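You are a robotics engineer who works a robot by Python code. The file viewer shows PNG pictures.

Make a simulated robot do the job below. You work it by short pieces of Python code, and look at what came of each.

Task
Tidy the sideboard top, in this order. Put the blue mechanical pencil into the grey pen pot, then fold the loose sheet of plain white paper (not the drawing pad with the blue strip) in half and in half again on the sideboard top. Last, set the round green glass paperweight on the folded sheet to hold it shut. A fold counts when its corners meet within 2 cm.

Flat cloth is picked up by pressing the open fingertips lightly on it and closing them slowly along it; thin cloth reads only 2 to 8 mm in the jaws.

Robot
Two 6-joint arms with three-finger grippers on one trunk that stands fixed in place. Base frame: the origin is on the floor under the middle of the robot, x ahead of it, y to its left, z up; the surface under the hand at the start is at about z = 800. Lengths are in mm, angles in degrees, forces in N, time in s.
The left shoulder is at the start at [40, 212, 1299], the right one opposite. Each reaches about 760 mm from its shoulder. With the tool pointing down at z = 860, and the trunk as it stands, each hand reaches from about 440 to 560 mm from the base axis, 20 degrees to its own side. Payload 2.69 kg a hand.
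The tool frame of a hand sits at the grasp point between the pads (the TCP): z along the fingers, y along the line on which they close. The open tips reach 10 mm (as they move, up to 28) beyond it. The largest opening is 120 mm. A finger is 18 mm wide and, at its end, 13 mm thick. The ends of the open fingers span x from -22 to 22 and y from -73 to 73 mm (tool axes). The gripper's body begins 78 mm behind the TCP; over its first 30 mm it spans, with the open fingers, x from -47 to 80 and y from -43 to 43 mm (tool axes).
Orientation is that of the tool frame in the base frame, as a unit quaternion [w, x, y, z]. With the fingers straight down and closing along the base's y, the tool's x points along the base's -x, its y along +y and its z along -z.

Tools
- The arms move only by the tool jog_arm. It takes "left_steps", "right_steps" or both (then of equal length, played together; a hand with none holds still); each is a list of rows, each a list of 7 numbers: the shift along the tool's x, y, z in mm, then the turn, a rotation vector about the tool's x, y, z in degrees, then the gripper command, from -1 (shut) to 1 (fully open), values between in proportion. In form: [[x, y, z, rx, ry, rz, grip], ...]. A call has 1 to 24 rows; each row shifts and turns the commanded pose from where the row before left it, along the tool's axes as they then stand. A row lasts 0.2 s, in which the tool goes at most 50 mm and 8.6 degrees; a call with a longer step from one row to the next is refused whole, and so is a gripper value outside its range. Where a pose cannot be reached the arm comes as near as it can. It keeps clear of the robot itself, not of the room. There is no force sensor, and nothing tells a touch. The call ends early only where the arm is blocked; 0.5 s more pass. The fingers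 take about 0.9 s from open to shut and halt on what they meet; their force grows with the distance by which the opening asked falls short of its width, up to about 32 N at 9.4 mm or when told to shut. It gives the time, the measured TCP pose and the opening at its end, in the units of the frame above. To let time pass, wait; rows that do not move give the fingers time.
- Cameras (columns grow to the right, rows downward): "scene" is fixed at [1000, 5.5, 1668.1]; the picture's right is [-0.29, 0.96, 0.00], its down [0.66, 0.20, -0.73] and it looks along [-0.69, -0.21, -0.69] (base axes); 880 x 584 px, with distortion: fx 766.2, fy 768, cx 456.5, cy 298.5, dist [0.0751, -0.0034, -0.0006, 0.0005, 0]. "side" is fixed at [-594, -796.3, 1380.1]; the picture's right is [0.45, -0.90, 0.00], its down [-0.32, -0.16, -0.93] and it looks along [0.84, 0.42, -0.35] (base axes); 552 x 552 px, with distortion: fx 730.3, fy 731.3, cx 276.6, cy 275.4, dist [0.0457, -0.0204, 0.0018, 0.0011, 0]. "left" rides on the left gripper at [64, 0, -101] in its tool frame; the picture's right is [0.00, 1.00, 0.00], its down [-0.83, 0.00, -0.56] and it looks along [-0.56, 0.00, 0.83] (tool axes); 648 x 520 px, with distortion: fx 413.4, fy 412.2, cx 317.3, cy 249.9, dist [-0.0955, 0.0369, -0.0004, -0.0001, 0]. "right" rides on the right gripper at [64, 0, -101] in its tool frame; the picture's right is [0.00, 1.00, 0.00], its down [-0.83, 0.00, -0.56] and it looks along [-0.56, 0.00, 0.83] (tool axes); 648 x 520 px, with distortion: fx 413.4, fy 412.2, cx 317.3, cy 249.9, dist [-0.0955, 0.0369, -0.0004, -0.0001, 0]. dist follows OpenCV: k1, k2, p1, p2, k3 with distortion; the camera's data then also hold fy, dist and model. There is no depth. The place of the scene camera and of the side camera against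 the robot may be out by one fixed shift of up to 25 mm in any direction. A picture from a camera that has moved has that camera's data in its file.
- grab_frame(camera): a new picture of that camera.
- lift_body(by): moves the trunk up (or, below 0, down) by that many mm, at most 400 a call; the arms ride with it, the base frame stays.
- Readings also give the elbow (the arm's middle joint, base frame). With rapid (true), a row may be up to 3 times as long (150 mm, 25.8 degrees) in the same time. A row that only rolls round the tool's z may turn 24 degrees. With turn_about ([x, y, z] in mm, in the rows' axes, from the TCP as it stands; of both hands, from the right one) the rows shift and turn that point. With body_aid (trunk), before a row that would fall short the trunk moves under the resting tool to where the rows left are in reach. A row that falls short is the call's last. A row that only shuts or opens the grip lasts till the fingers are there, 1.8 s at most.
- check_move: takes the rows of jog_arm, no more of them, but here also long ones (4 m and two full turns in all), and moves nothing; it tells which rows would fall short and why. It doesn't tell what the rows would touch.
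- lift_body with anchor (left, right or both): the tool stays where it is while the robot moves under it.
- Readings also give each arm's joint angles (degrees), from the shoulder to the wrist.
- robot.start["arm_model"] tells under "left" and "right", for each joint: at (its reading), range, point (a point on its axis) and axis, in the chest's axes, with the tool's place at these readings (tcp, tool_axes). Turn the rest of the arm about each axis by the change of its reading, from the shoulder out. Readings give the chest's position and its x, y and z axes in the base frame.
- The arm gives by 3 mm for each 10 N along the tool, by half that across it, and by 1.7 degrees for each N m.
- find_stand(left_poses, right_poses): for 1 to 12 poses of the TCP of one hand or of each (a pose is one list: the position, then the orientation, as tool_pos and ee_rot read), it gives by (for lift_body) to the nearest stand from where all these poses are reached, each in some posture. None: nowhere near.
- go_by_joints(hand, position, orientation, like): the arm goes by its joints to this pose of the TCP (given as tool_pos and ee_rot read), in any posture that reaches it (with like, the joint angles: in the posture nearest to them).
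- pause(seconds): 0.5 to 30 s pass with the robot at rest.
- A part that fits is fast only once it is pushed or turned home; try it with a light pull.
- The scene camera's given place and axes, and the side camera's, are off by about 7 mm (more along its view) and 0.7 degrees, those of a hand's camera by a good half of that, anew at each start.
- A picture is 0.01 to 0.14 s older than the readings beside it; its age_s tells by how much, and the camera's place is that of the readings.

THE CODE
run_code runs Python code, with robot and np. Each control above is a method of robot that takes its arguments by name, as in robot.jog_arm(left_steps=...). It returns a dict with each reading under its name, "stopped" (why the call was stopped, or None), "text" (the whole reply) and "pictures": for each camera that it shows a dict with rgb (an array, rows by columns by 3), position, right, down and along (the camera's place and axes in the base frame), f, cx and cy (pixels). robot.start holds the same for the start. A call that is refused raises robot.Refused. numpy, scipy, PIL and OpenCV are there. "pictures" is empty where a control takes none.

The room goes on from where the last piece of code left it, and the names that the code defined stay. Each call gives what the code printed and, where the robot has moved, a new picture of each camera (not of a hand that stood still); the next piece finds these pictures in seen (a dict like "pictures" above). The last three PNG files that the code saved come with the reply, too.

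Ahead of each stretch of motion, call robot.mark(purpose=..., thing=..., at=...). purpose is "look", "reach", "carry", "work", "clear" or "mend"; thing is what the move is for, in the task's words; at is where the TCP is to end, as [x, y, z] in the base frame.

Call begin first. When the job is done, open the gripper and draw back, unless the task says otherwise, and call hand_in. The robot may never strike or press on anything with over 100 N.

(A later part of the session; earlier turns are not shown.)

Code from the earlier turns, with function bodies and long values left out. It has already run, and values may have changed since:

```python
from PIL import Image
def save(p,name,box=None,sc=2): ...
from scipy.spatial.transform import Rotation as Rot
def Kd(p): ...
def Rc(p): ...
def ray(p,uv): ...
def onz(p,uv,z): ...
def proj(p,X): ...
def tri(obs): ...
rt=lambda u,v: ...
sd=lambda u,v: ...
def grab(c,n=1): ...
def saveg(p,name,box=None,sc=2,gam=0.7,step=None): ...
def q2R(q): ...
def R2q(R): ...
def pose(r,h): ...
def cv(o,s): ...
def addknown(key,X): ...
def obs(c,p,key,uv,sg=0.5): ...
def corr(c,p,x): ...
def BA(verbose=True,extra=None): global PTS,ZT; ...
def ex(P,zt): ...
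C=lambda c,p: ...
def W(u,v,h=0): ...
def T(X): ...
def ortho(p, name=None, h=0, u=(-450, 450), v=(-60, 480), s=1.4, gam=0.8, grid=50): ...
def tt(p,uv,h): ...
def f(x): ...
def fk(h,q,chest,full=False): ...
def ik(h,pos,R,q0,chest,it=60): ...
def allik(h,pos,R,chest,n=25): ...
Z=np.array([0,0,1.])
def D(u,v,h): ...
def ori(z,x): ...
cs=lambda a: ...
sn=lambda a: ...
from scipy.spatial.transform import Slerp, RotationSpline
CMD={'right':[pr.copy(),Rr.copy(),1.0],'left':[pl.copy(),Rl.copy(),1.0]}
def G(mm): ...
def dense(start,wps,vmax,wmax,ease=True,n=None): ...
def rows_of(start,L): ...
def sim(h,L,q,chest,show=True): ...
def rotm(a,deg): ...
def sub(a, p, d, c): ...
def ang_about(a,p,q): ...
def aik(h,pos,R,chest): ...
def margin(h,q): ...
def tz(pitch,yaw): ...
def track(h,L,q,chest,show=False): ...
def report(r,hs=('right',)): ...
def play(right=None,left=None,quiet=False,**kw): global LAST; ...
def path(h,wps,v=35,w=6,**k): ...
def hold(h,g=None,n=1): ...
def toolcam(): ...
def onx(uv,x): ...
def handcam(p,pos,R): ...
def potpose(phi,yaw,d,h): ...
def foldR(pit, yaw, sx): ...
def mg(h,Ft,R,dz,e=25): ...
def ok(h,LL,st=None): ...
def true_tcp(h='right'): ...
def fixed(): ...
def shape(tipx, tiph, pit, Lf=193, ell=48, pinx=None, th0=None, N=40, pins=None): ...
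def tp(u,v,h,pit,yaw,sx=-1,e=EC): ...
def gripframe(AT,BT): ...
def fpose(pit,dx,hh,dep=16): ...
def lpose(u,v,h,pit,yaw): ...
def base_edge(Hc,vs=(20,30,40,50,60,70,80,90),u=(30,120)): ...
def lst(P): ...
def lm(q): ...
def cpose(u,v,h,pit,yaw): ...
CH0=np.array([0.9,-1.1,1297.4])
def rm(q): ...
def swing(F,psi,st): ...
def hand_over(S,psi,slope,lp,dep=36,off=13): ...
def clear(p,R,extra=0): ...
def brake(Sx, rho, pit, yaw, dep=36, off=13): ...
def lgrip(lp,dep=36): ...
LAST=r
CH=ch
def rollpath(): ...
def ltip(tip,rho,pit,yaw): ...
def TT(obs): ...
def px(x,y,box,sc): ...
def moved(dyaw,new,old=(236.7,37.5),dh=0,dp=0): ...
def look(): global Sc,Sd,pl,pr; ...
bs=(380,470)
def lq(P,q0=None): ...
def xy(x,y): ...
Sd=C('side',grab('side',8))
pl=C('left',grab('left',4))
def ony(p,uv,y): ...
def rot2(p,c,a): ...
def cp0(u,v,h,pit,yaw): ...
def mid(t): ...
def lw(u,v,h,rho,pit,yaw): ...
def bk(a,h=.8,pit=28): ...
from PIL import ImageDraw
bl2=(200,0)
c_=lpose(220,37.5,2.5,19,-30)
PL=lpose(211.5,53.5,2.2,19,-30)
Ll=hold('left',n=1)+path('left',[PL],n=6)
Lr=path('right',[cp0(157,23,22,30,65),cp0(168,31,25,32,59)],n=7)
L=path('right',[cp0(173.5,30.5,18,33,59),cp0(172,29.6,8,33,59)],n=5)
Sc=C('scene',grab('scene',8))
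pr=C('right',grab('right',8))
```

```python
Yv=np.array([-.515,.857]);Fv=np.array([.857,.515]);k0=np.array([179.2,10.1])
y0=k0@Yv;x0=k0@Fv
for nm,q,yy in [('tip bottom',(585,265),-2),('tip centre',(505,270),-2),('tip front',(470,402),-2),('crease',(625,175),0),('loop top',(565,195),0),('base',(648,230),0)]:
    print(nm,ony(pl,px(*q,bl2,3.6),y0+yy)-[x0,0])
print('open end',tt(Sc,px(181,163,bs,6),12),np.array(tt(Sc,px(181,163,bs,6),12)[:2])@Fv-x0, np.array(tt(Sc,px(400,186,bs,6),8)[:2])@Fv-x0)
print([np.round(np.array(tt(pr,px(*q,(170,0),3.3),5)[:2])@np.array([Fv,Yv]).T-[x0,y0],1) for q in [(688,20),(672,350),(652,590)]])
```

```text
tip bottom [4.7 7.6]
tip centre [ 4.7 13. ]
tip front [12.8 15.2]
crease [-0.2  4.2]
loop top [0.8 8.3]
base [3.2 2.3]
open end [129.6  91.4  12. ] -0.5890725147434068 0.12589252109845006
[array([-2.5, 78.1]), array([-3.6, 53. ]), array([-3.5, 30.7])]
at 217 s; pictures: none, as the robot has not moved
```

```python
WC=np.array([-163.8,345.9,25.4])
def gR(pit,yaw,sx):
    z=tz(pit,yaw);up=Z-(Z@z)*z;return ori(z,sx*up/np.linalg.norm(up))
def gp(c,pit,yaw,sx,back=11): 
    R=gR(pit,yaw,sx);return (W(*c)-back*R[:,2],R)
for tr in (-160,-120,-80):
  ch=CH0+tr*Z
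  for pit in (50,60,70):
    for sx in (1,-1):
      out=[]
      for c,yaws in ((WC,(0,20)),((184,74,31),(45,60,75))):
        for yaw in yaws:
            S=[q for q in aik('right',*gp(c,pit,yaw,sx),ch) if q[5]<0]
            out.append((yaw,[(tuple(q[[0,1,3,4,5,6]].round().astype(int)),round(rm(q))) for q in S]))
      print(tr,pit,sx,str(out).replace('np.int64','').replace('np.float64',''))
```

```text
-160 50 1 [(0, [(((23), (48), (74), (23), (-68), (-145)), 14)]), (20, [(((18), (56), (71), (46), (-57), (-169)), 3)]), (45, []), (60, [(((23), (-1), (105), (8), (-89), (168)), 4)]), (75, [(((26), (6), (101), (25), (-90), (157)), 15)])]
-160 50 -1 [(0, [(((23), (48), (74), (23), (-68), (35)), 14)]), (20, [(((18), (56), (71), (46), (-57), (11)), 13)]), (45, [(((22), (-10), (106), (-10), (-88), (-3)), -1)]), (60, [(((23), (-1), (105), (8), (-89), (-12)), 8)]), (75, [(((26), (6), (101), (25), (-90), (-23)), 16)])]
-160 60 1 [(0, [(((34), (47), (62), (26), (-76), (-155)), 11)]), (20, []), (45, []), (60, [(((31), (-3), (98), (5), (-100), (168)), 4)]), (75, [(((33), (3), (94), (17), (-100), (156)), 15)])]
-160 60 -1 [(0, [(((34), (47), (62), (26), (-76), (25)), 11)]), (20, [(((32), (52), (59), (42), (-71), (1)), 10)]), (45, [(((30), (-9), (99), (-9), (-99), (-1)), 3)]), (60, [(((31), (-3), (98), (5), (-100), (-12)), 9)]), (75, [(((33), (3), (95), (17), (-100), (-24)), 15)])]
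-160 70 1 [(0, [(((50), (44), (42), (22), (-80), (-166)), 6)]), (20, [(((51), (46), (39), (31), (-78), (170)), 2)]), (45, []), (60, [(((39), (-4), (88), (1), (-107), (168)), 4)]), (75, [(((40), (-1), (85), (10), (-107), (155)), 8)])]
-160 70 -1 [(0, [(((50), (44), (42), (22), (-80), (14)), 6)]), (20, [(((51), (46), (39), (31), (-78), (-10)), 5)]), (45, [(((38), (-8), (88), (-8), (-106), (0)), 7)]), (60, [(((39), (-4), (88), (1), (-107), (-12)), 8)]), (75, [(((40), (-1), (85), (10), (-107), (-25)), 8)])]
-120 50 1 [(0, [(((22), (45), (68), (20), (-62), (-146)), 13)]), (20, []), (45, []), (60, [(((20), (-1), (100), (8), (-81), (167)), 5)]), (75, [(((22), (6), (96), (25), (-82), (154)), 15)])]
-120 50 -1 [(0, [(((22), (45), (68), (20), (-62), (34)), 13)]), (20, [(((18), (52), (64), (44), (-51), (7)), 12)]), (45, [(((19), (-9), (101), (-9), (-79), (-2)), -2)]), (60, [(((20), (-1), (100), (8), (-81), (-13)), 7)]), (75, [(((22), (6), (96), (25), (-82), (-26)), 15)])]
-120 60 1 [(0, [(((33), (44), (56), (24), (-69), (-156)), 10)]), (20, []), (45, []), (60, [(((27), (-3), (94), (5), (-92), (167)), 5)]), (75, [(((29), (2), (90), (17), (-93), (154)), 14)])]
-120 60 -1 [(0, [(((33), (44), (56), (24), (-69), (24)), 10)]), (20, [(((31), (49), (53), (41), (-64), (-2)), 9)]), (45, [(((26), (-8), (94), (-8), (-91), (-1)), 2)]), (60, [(((27), (-3), (94), (5), (-92), (-13)), 8)]), (75, [(((29), (2), (90), (17), (-93), (-26)), 14)])]
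-120 70 1 [(0, [(((50), (42), (33), (21), (-72), (-168)), 4)]), (20, [(((52), (44), (28), (30), (-69), (166)), 3)]), (45, []), (60, [(((35), (-4), (84), (1), (-100), (167)), 5)]), (75, [(((36), (-1), (82), (9), (-100), (153)), 13)])]
-120 70 -1 [(0, [(((50), (42), (33), (21), (-72), (12)), 4)]), (20, [(((52), (44), (28), (30), (-69), (-14)), 3)]), (45, [(((35), (-7), (84), (-7), (-99), (1)), 6)]), (60, [(((35), (-4), (84), (1), (-100), (-13)), 10)]), (75, [(((36), (-1), (82), (9), (-100), (-27)), 13)])]
-80 50 1 [(0, [(((23), (41), (60), (17), (-54), (-147)), 10)]), (20, []), (45, []), (60, [(((17), (-1), (94), (9), (-72), (165)), 6)]), (75, [(((20), (5), (89), (25), (-74), (151)), 13)])]
-80 50 -1 [(0, [(((23), (41), (60), (17), (-54), (33)), 11)]), (20, [(((20), (47), (56), (43), (-45), (1)), 9)]), (45, [(((16), (-9), (95), (-8), (-71), (-1)), -1)]), (60, [(((17), (-1), (94), (9), (-72), (-15)), 6)]), (75, [(((20), (5), (89), (25), (-74), (-29)), 13)])]
-80 60 1 [(0, [(((34), (41), (48), (23), (-61), (-158)), 7)]), (20, []), (45, []), (60, [(((24), (-3), (88), (5), (-84), (166)), 6)]), (75, [(((27), (2), (85), (17), (-85), (152)), 13)])]
-80 60 -1 [(0, [(((34), (41), (48), (23), (-61), (22)), 7)]), (20, [(((33), (45), (43), (40), (-57), (-7)), 6)]), (45, [(((24), (-8), (89), (-8), (-82), (0)), 2)]), (60, [(((24), (-3), (88), (5), (-84), (-14)), 7)]), (75, [(((27), (2), (85), (17), (-85), (-28)), 13)])]
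-80 70 1 [(0, []), (20, []), (45, []), (60, [(((32), (-4), (79), (1), (-92), (167)), 5)]), (75, [(((34), (-1), (76), (9), (-93), (152)), 13)])]
-80 70 -1 [(0, []), (20, []), (45, [(((32), (-7), (79), (-7), (-91), (1)), 6)]), (60, [(((32), (-4), (79), (1), (-92), (-13)), 9)]), (75, [(((34), (-1), (76), (9), (-93), (-28)), 13)])]
at 217 s; pictures: none, as the robot has not moved
```

```python
def kxy(x,y): return tuple(k0+x*Fv+y*Yv)
Lr=path('right',[cp0(*kxy(2,24),10.6,33,59),cp0(*kxy(2,70),11,33,59),cp0(*kxy(2,73),9,33,59)],v=8,w=5)
n1=len(Lr);Lr+=[Lr[-1]]*3
Lr+=dense(Lr[-1],[cp0(*kxy(1,73),24,34,59),cp0(*kxy(-12,76),55,38,57)],16,5)
Ll=hold('left',n=n1)
Ll+=dense(Ll[-1],[lpose(213,51,18,19,-30.5),lpose(226,22,42,19,-34),lpose(246,-14,62,19,-38)],20,5)
print(n1,len(Lr),len(Ll),ok('right',Lr),ok('left',Ll))
if ok('right',Lr)[0] and ok('left',Ll)[0]:
    robot.mark(purpose='work',thing='loose sheet of plain white paper',at=[float(a) for a in Lr[n1-1][0]])
    play(right=Lr[:n1])
    robot.mark(purpose='clear',thing='loose sheet of plain white paper',at=[float(a) for a in Lr[-1][0]])
    play(right=Lr[n1:],left=Ll[n1:])
    look();Sc=C('scene',grab('scene',8));pr=C('right',grab('right',8))
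    saveg(Sc,'a.png',box=(380,470,540,580),sc=6,step=20)
    saveg(pl,'b.png',sc=1.5,step=50,gam=.7);saveg(pr,'c.png',box=(170,0,450,400),sc=2.5,step=20,gam=.6)
```

```text
9 17 16 (True, 'every row is in reach') (True, 'every row is in reach')
right t 218.7 uvh [132.4  68.5  30.4] err(uvh) [-0.7  0.9  2.9] rot err [ 0. -0.  0.] gap 0.1 q [4.3, 9.1, 0.0, 116.2, 19.3, -63.7, -99.1] stopped None
right t 220.8 uvh [119.7  64.4  75.4] err(uvh) [-1.3  1.1  0.9] rot err [-0.2  0.1 -0. ] gap 0.1 q [10.7, 9.6, 0.0, 125.1, 16.6, -83.4, -93.1] stopped None
left t 220.8 uvh [255.9 -26.3  79.7] err(uvh) [ 0.2  0.  -1.5] rot err [ 0.3 -0.3  0.1] gap 0.0 q [39.0, -7.0, 0.0, 62.6, 63.5, -84.3, 14.2] stopped None
at 221 s; pictures: scene, right, left, side, a.png, b.png, c.png
```

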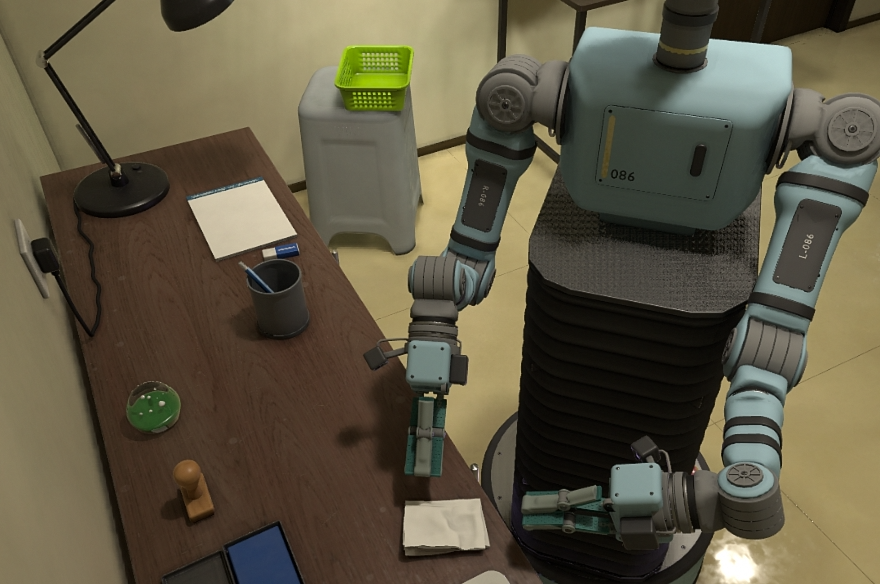

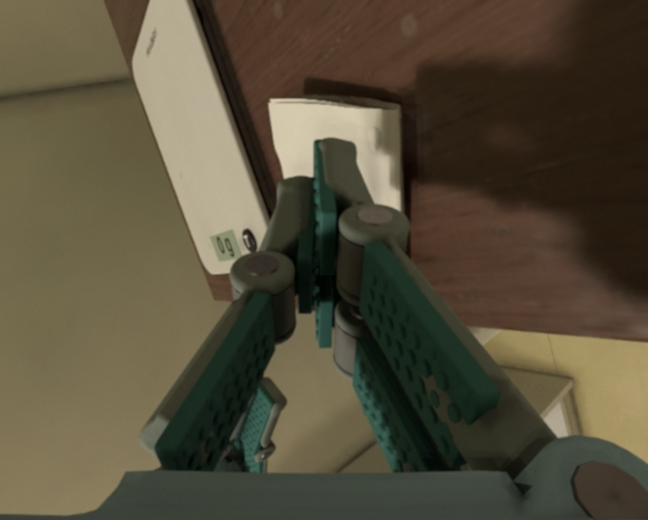

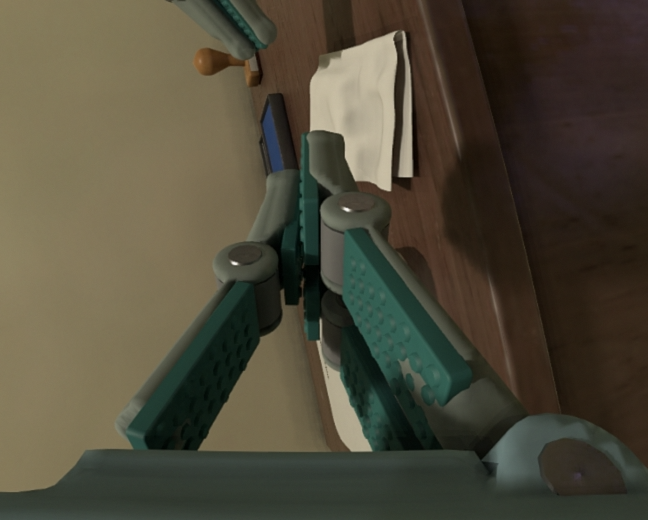

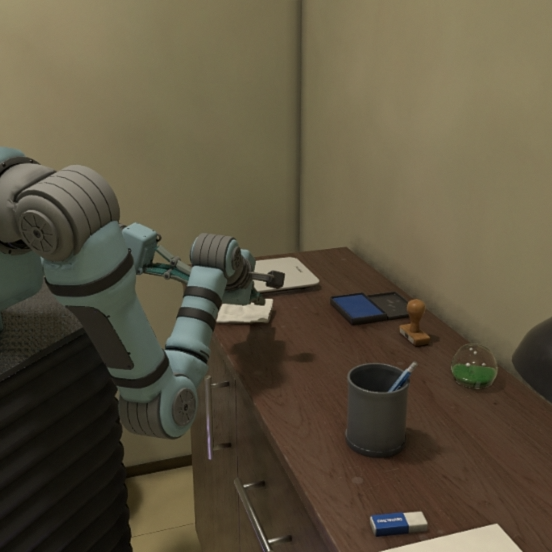

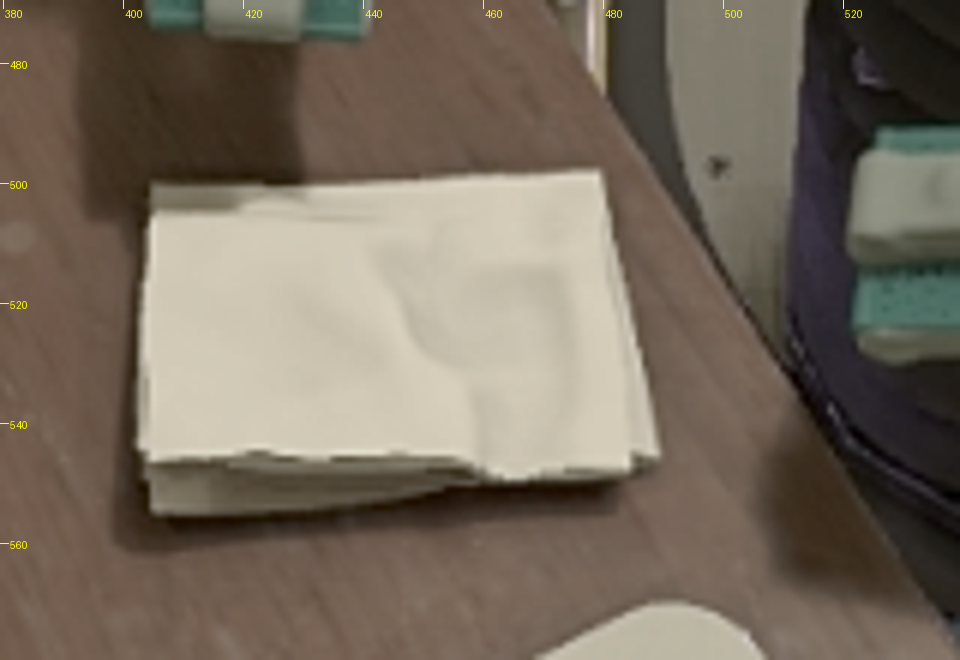

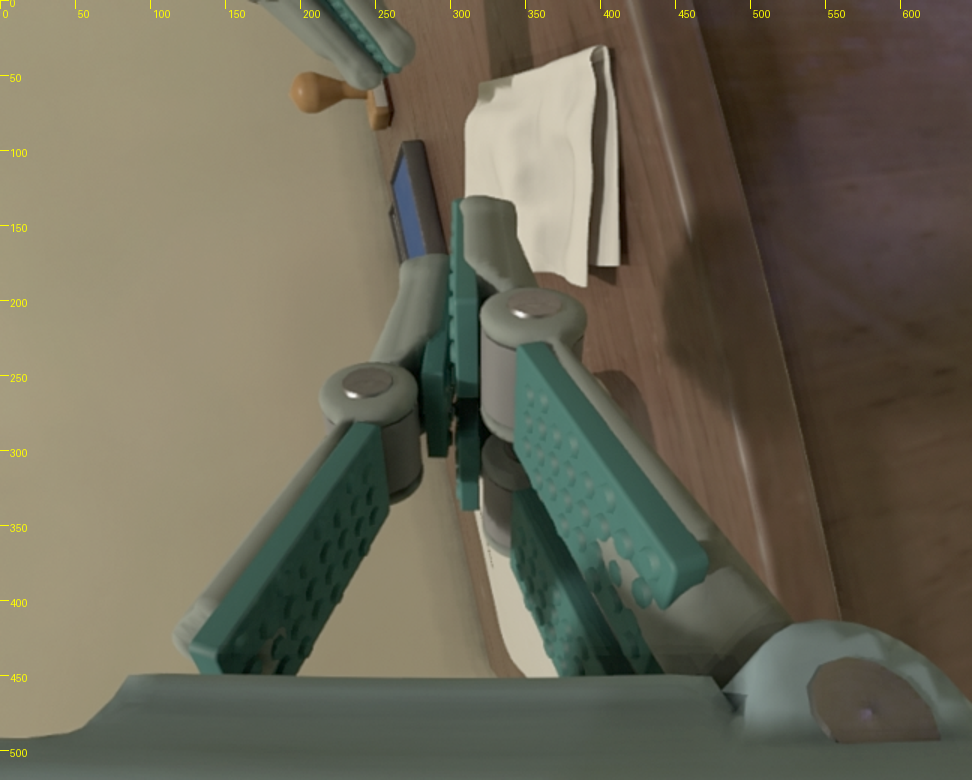

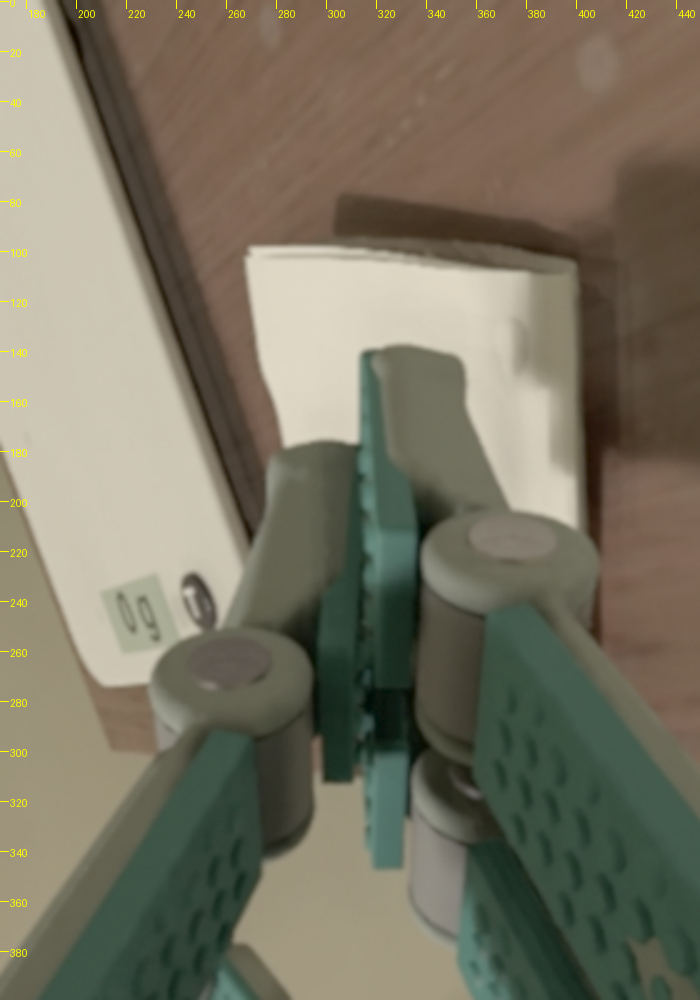

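```python
pl=C('left',grab('left',8))
o15=(0,0);b4=(170,0)
fs=TT([(Sc,px(631,470,bs,6)),(pl,px(586,286,o15,1.5))]);bs_=TT([(Sc,px(661,458,bs,6)),(pl,px(620,265,o15,1.5))])
print('flap spine',fs,'base spine',bs_,np.linalg.norm(fs[0]-bs_[0]))
print('crease spine',TT([(Sc,px(599,170,bs,6)),(pl,px(603,46,o15,1.5))]))
print('crease open',TT([(Sc,px(152,183,bs,6)),(pr,px(577,265,b4,2.5))]))
print('flap outer',TT([(Sc,px(137,448,bs,6)),(pr,px(245,257,b4,2.5))]))
print('flap inner',TT([(Sc,px(148,463,bs,6)),(pr,px(248,246,b4,2.5))]))
print('base open',[tt(Sc,px(150,513,bs,6),h) for h in (4,8,12)])
saveg(Sd,'a.png',box=(205,285,295,335),sc=10,step=10)
saveg(pl,'b.png',box=(295,15,435,205),sc=5,step=10,gam=.8)
ortho(Sc,'c.png',h=6,u=(100,290),v=(-20,160),s=5,grid=20,gam=.9);
```

```text
flap spine (array([235.9,  42. ,  13.5]), [0.8, 0.8]) base spine (array([232.4,  32.8,   4.9]), [0.6, 0.6]) 13.070960178961608
crease spine (array([169.8,  11.9,   5.8]), [0.1, 0.1])
crease open (array([130.8,  97.6,  11.1]), [1.1, 1.1])
flap outer (array([194.2, 127.8,  28. ]), [2.4, 2.4])
flap inner (array([196.3, 128.6,  25.5]), [0.6, 0.6])
base open [array([194.6, 129.2,   4. ]), array([196.7, 130. ,   8. ]), array([198.8, 130.7,  12. ])]
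at 221 s; pictures: a.png, b.png, c.png
```

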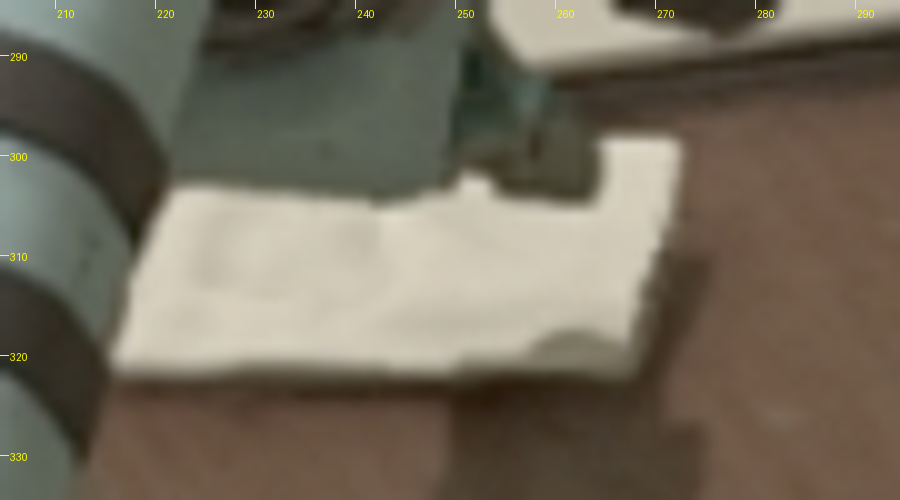

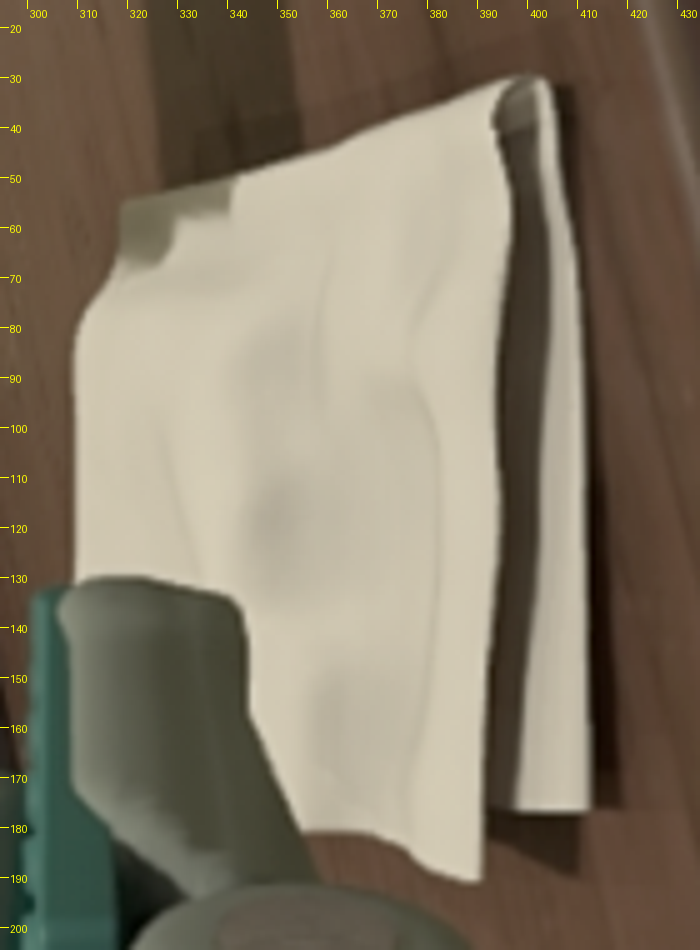

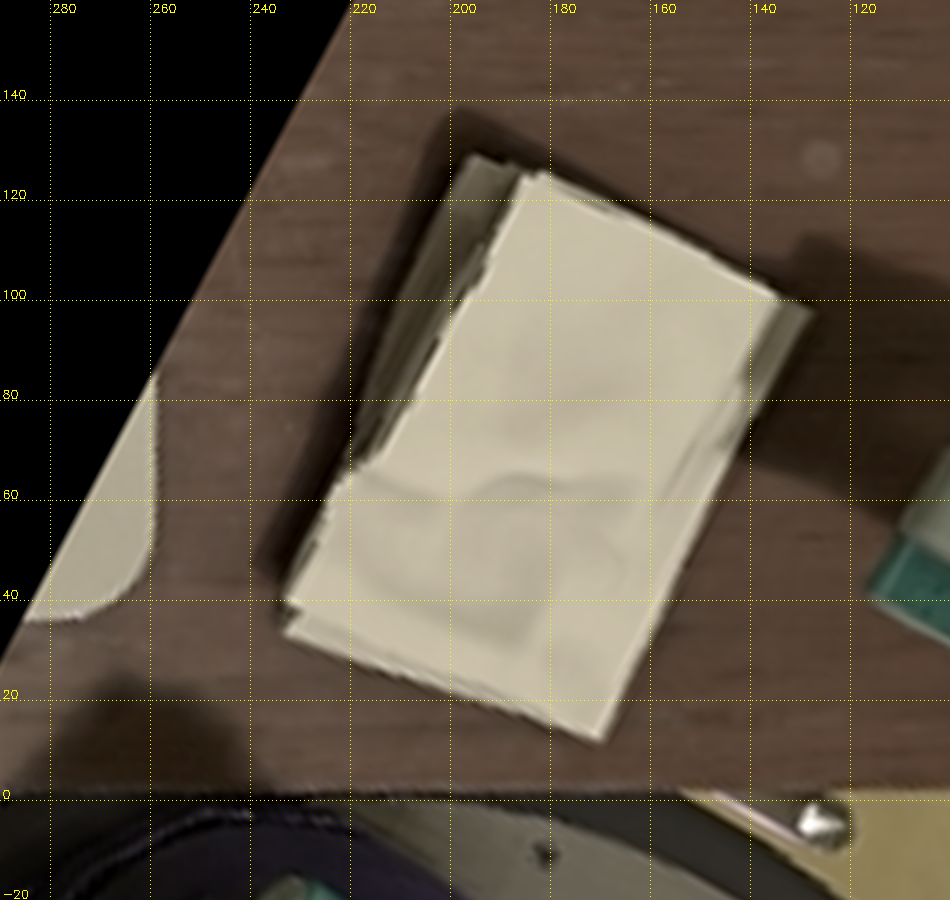

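```python
def segd(a,b,c,d):
    s=np.linspace(0,1,25)[:,None];A=a+(b-a)*s;B=c+(d-c)*s;return np.linalg.norm(A[:,None]-B[None],axis=2).min()
OBS=dict(pot=((-266,128.5,0),(-266,128.5,100),48),pencil=((-266,128.5,90),(-266,160,145),12),stamp=((-3,329,0),(-3,329,65),28),lamp=((-676,69,300),(-676,69,400),90))
def armchk(L,q0):
    out=[];q=np.array(q0,float)
    for p,R,g in L:
        S=aik('right',p,R,CH)
        if not S: out.append(None);continue
        q=min(S,key=lambda s:np.abs(s-q).max());_,_,P=fk('right',q,CH,True)
        E=T(P[2][0]);Wr=T(P[4][0]);tc=T(p);bd=T(p-95*R[:,2]);cam=T(p+R@[64,0,-101])
        segs=[(E,Wr,50),(Wr,bd,55),(bd,tc,65),(bd,cam,28)]
        m={k:round(min(segd(a,b,np.array(c,float),np.array(d,float))-r-r2 for a,b,r in segs)) for k,(c,d,r2) in OBS.items()}
        out.append((q[[0,1,3,4,5,6]].round().astype(int).tolist(),round(float(rm(q))),m,'E',E.round().tolist(),'tcp',tc.round().tolist()))
    return out
gO=G(102)
PG=gp(WC,60,12,-1,back=14);PRE=(PG[0]-75*PG[1][:,2],PG[1])
R0=CMD['right'][1];sl=Slerp([0,1],Rot.from_matrix([R0,PG[1]]))
print(np.degrees((Rot.from_matrix(PG[1]@R0.T)).magnitude()))
L=path('right',[(W(85,105,115),sl(.22).as_matrix(),G(20)),(W(-50,200,140),sl(.62).as_matrix(),G(75)),(W(-150,270,128),sl(.92).as_matrix(),gO),(*PRE,gO)],v=36,w=7.2)
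print(len(L),ok('right',L))
for o in armchk(L,LAST['right_joint angles']): print(o)
```

```text
128.1676247245088
20 (True, 'every row is in reach')
([11, 10, 126, 16, -84, -89], 16, {'pot': 179, 'pencil': 216, 'stamp': 195, 'lamp': 460}, 'E', [-170.0, -146.0, 62.0], 'tcp', [118.0, 68.0, 81.0])
([13, 11, 127, 14, -86, -81], 17, {'pot': 173, 'pencil': 210, 'stamp': 184, 'lamp': 455}, 'E', [-169.0, -137.0, 65.0], 'tcp', [111.0, 78.0, 92.0])
([14, 13, 128, 14, -88, -73], 16, {'pot': 166, 'pencil': 202, 'stamp': 173, 'lamp': 448}, 'E', [-171.0, -126.0, 70.0], 'tcp', [102.0, 88.0, 103.0])
([15, 15, 128, 13, -90, -65], 16, {'pot': 156, 'pencil': 193, 'stamp': 161, 'lamp': 439}, 'E', [-175.0, -115.0, 74.0], 'tcp', [92.0, 98.0, 111.0])
([16, 18, 128, 13, -92, -57], 16, {'pot': 145, 'pencil': 181, 'stamp': 147, 'lamp': 428}, 'E', [-182.0, -103.0, 80.0], 'tcp', [80.0, 110.0, 117.0])
([17, 21, 129, 14, -93, -49], 15, {'pot': 129, 'pencil': 166, 'stamp': 133, 'lamp': 412}, 'E', [-193.0, -90.0, 87.0], 'tcp', [66.0, 121.0, 122.0])
([17, 26, 128, 16, -94, -40], 16, {'pot': 112, 'pencil': 149, 'stamp': 118, 'lamp': 390}, 'E', [-209.0, -75.0, 97.0], 'tcp', [49.0, 134.0, 127.0])
([18, 31, 128, 19, -94, -30], 16, {'pot': 94, 'pencil': 131, 'stamp': 104, 'lamp': 364}, 'E', [-228.0, -60.0, 109.0], 'tcp', [30.0, 147.0, 131.0])
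([17, 37, 127, 22, -94, -21], 17, {'pot': 79, 'pencil': 117, 'stamp': 90, 'lamp': 335}, 'E', [-249.0, -47.0, 125.0], 'tcp', [10.0, 160.0, 135.0])
([17, 43, 126, 26, -93, -12], 18, {'pot': 70, 'pencil': 109, 'stamp': 79, 'lamp': 307}, 'E', [-271.0, -35.0, 143.0], 'tcp', [-10.0, 173.0, 137.0])
([16, 49, 124, 30, -91, -3], 20, {'pot': 68, 'pencil': 109, 'stamp': 70, 'lamp': 280}, 'E', [-291.0, -27.0, 162.0], 'tcp', [-30.0, 186.0, 139.0])
([16, 54, 121, 34, -90, 4], 23, {'pot': 71, 'pencil': 108, 'stamp': 64, 'lamp': 257}, 'E', [-308.0, -21.0, 180.0], 'tcp', [-49.0, 199.0, 140.0])
([15, 58, 119, 37, -88, 11], 25, {'pot': 72, 'pencil': 96, 'stamp': 60, 'lamp': 239}, 'E', [-321.0, -17.0, 197.0], 'tcp', [-67.0, 211.0, 140.0])
([14, 62, 116, 40, -86, 17], 24, {'pot': 63, 'pencil': 84, 'stamp': 60, 'lamp': 223}, 'E', [-333.0, -14.0, 214.0], 'tcp', [-85.0, 222.0, 139.0])
([13, 66, 112, 44, -84, 23], 23, {'pot': 56, 'pencil': 73, 'stamp': 63, 'lamp': 210}, 'E', [-343.0, -12.0, 229.0], 'tcp', [-104.0, 234.0, 137.0])
([13, 68, 108, 47, -82, 27], 22, {'pot': 49, 'pencil': 62, 'stamp': 68, 'lamp': 202}, 'E', [-349.0, -11.0, 240.0], 'tcp', [-122.0, 246.0, 134.0])
([14, 69, 102, 49, -82, 29], 21, {'pot': 44, 'pencil': 53, 'stamp': 73, 'lamp': 201}, 'E', [-349.0, -9.0, 244.0], 'tcp', [-139.0, 260.0, 131.0])
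([18, 67, 95, 50, -83, 28], 19, {'pot': 42, 'pencil': 46, 'stamp': 79, 'lamp': 208}, 'E', [-341.0, -6.0, 240.0], 'tcp', [-155.0, 276.0, 125.0])
([21, 64, 88, 48, -83, 26], 17, {'pot': 39, 'pencil': 42, 'stamp': 81, 'lamp': 222}, 'E', [-328.0, -3.0, 230.0], 'tcp', [-167.0, 293.0, 111.0])
([23, 62, 83, 47, -83, 25], 16, {'pot': 39, 'pencil': 42, 'stamp': 83, 'lamp': 231}, 'E', [-319.0, -0.0, 225.0], 'tcp', [-173.0, 302.0, 102.0])
at 221 s; pictures: scene, side
```

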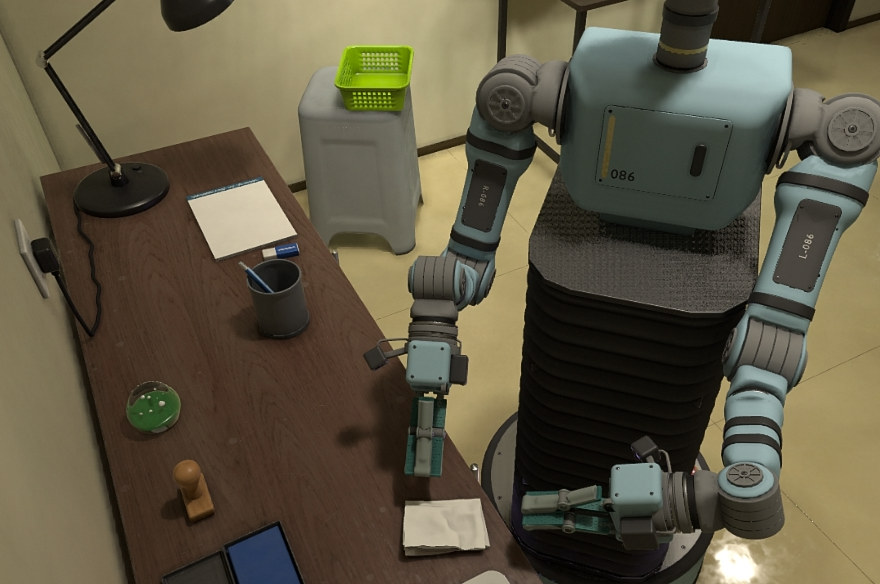

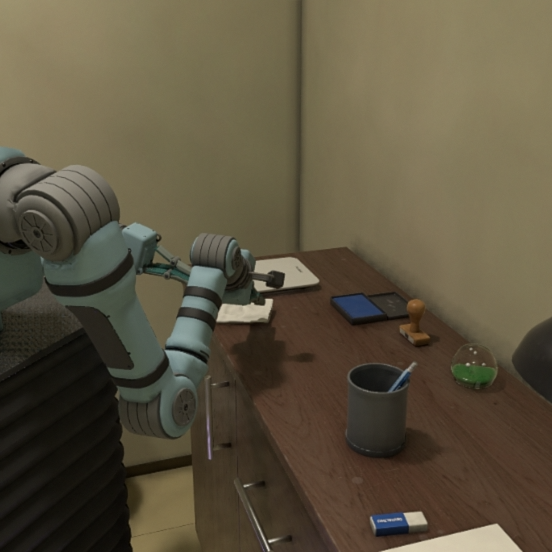

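```python
saveg(Sc,'a.png',box=(110,245,320,450),sc=4.5,step=20);saveg(Sd,'b.png',box=(335,330,510,465),sc=5.5,step=20)
pt,e=TT([(Sc,(239.5,262)),(Sd,(415,363))]);print(pt,e)
OBS['pencil']=((-266,128.5,90),tuple(pt),8)
for pit in (60,66):
  for yaw in (-20,-10,0,12):
    P=gp(WC,pit,yaw,-1,back=14);print(pit,yaw,armchk([(*P,0)],[23,62,0,83,47,-83,25]))
```

```text
[-288.1  169.7  124.7] [0.3, 0.3]
60 -20 [([42, 40, 58, 9, -83, 43], 10, {'pot': 43, 'pencil': 90, 'stamp': 58, 'lamp': 344}, 'E', [-208.0, 14.0, 191.0], 'tcp', [-161.0, 339.0, 38.0])]
60 -10 [([37, 44, 62, 18, -80, 34], 11, {'pot': 31, 'pencil': 78, 'stamp': 64, 'lamp': 324}, 'E', [-230.0, 10.0, 188.0], 'tcp', [-163.0, 339.0, 38.0])]
60 0 [([34, 47, 63, 26, -77, 25], 11, {'pot': 24, 'pencil': 69, 'stamp': 68, 'lamp': 305}, 'E', [-249.0, 7.0, 190.0], 'tcp', [-164.0, 339.0, 38.0])]
60 12 [([32, 50, 63, 36, -73, 12], 11, {'pot': 20, 'pencil': 59, 'stamp': 70, 'lamp': 287}, 'E', [-266.0, 6.0, 196.0], 'tcp', [-165.0, 339.0, 38.0])]
66 -20 [([49, 40, 47, 11, -83, 38], 7, {'pot': 57, 'pencil': 103, 'stamp': 60, 'lamp': 351}, 'E', [-195.0, 26.0, 214.0], 'tcp', [-162.0, 341.0, 38.0])]
66 -10 [([45, 43, 51, 18, -82, 29], 8, {'pot': 46, 'pencil': 91, 'stamp': 64, 'lamp': 335}, 'E', [-212.0, 23.0, 208.0], 'tcp', [-163.0, 340.0, 38.0])]
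66 0 [([43, 45, 53, 25, -80, 19], 9, {'pot': 38, 'pencil': 82, 'stamp': 68, 'lamp': 321}, 'E', [-227.0, 21.0, 208.0], 'tcp', [-164.0, 340.0, 38.0])]
66 12 [([41, 48, 52, 32, -78, 5], 9, {'pot': 34, 'pencil': 73, 'stamp': 69, 'lamp': 308}, 'E', [-239.0, 21.0, 211.0], 'tcp', [-165.0, 340.0, 38.0])]
at 221 s; pictures: a.png, b.png
```

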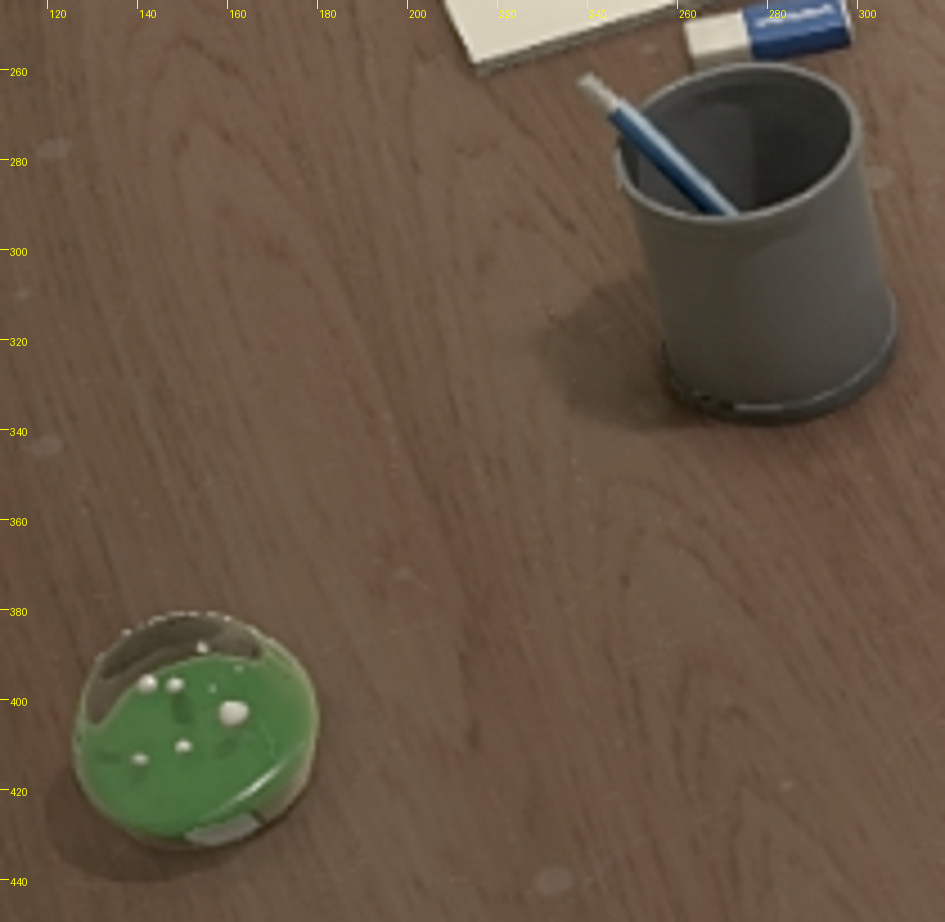

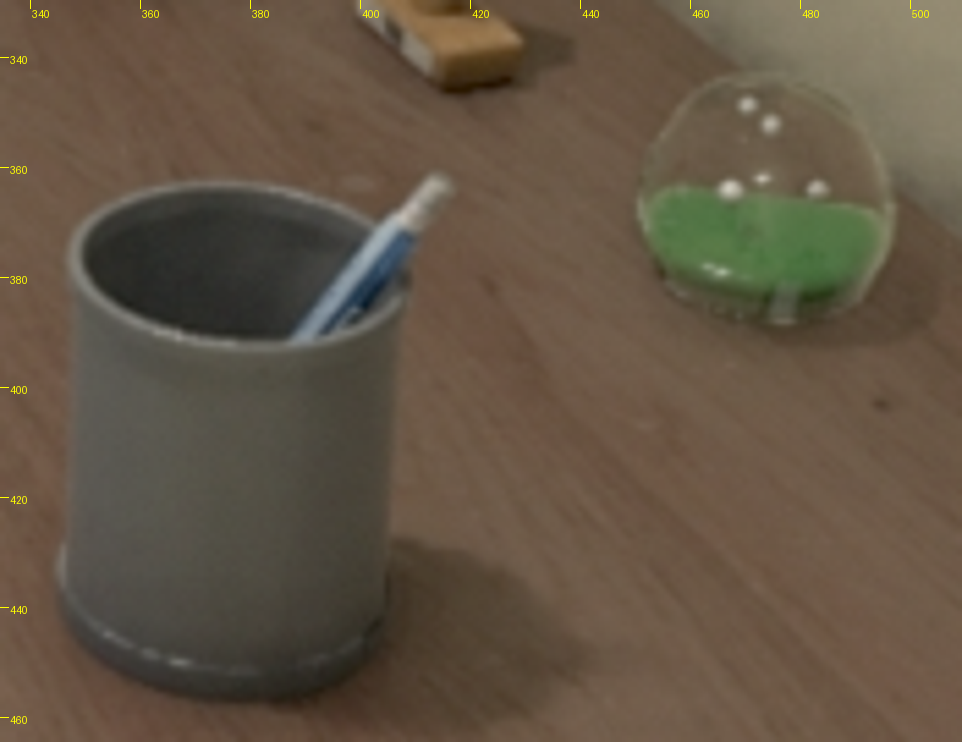

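```python
PG=gp(WC,63,0,-1,back=14);PRE=(PG[0]-72*PG[1][:,2],PG[1])
sl=Slerp([0,1],Rot.from_matrix([R0,PG[1]]))
L=path('right',[(W(85,105,115),sl(.22).as_matrix(),G(20)),(W(-45,200,140),sl(.62).as_matrix(),G(75)),(W(-142,274,128),sl(.92).as_matrix(),gO),(*PRE,gO)],v=36,w=7.4)
A=armchk(L,LAST['right_joint angles']);print(len(L),ok('right',L),min(min(a[2].values()) for a in A),min(a[1] for a in A))
if ok('right',L)[0]:
    robot.mark(purpose='reach',thing='round green glass paperweight',at=[float(a) for a in PG[0]])
    play(right=L)
    pr=C('right',grab('right',8));saveg(pr,'a.png',sc=1.6,step=50,gam=.7)
    im=Image.open('a.png');d=ImageDraw.Draw(im)
    cc=W(*WC);v_=cc-pr['position'];D_=np.linalg.norm(v_);v_/=D_;e1=np.cross(v_,Z);e1/=np.linalg.norm(e1);e2=np.cross(v_,e1);r_=35.3
    for a in range(0,360,10):
        q=np.ravel(proj(pr,cc-v_*r_*r_/D_+r_*np.sqrt(1-(r_/D_)**2)*(cs(a)*e1+sn(a)*e2)));X,Y=(q+.5)*1.6;d.ellipse([X-1,Y-1,X+1,Y+1],fill=(255,0,0))
    im.save('a.png')
```

```text
21 (True, 'every row is in reach') 52 15
right t 225.5 uvh [-164.2  307.9  102.7] err(uvh) [-0.4  1.   0.6] rot err [0.2 0.1 0.1] gap 102.1 q [34.8, 52.7, 0.0, 77.1, 32.5, -93.5, 29.6] stopped None
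at 225 s; pictures: scene, right, side, a.png
```

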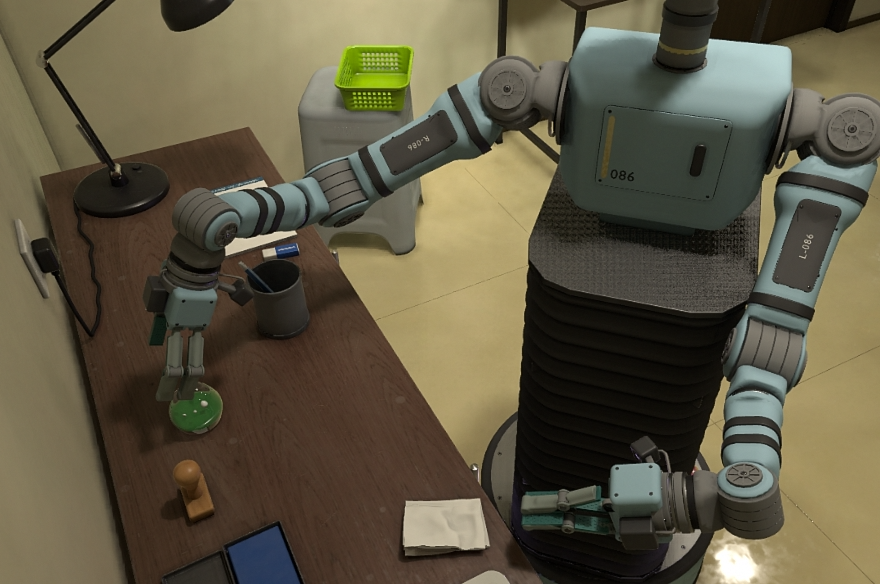

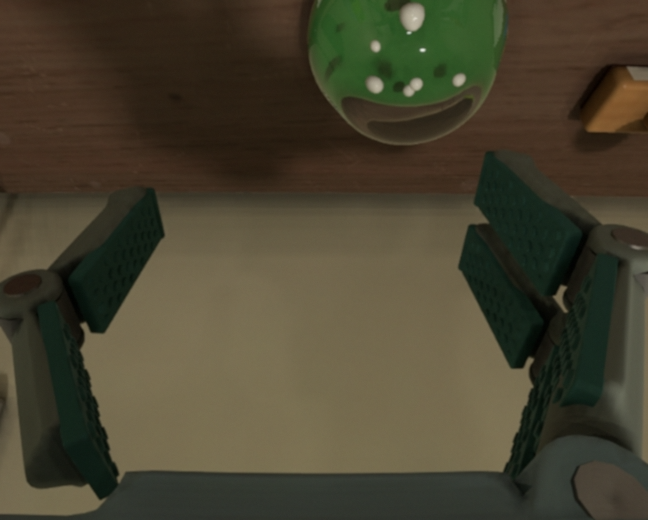

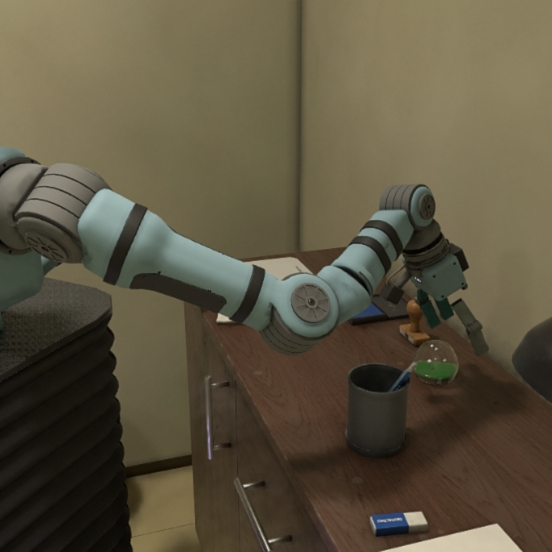

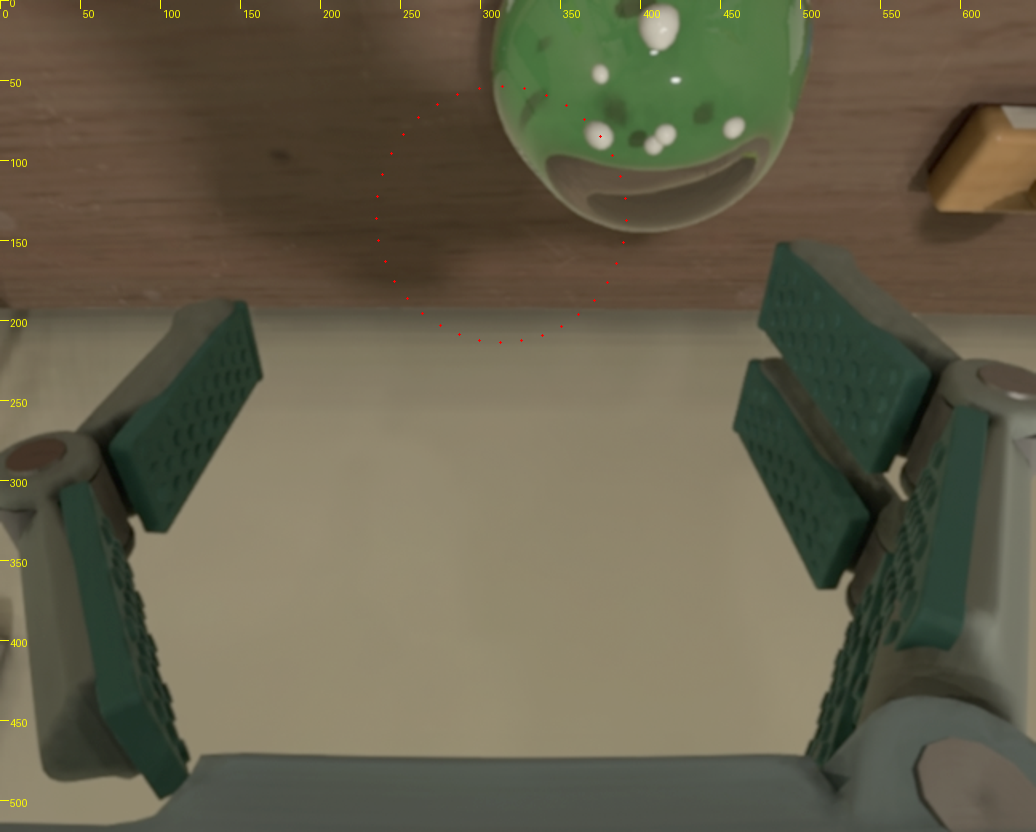

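```python
Sc=C('scene',grab('scene',8));Sd=C('side',grab('side',8));pr2=C('right',grab('right',8))
print('change in hand picture',np.abs(np.asarray(pr2['rgb'],float)-np.asarray(pr['rgb'],float))[0:150,300:520].mean())
pr=pr2
saveg(Sc,'a.png',box=(150,360,250,450),sc=9,step=10);saveg(Sd,'b.png',box=(395,320,480,400),sc=10,step=10);saveg(pr,'c.png',box=(280,0,540,170),sc=4,step=20)
```

```text
change in hand picture 0.3913939393939394
at 225 s; pictures: a.png, b.png, c.png
```

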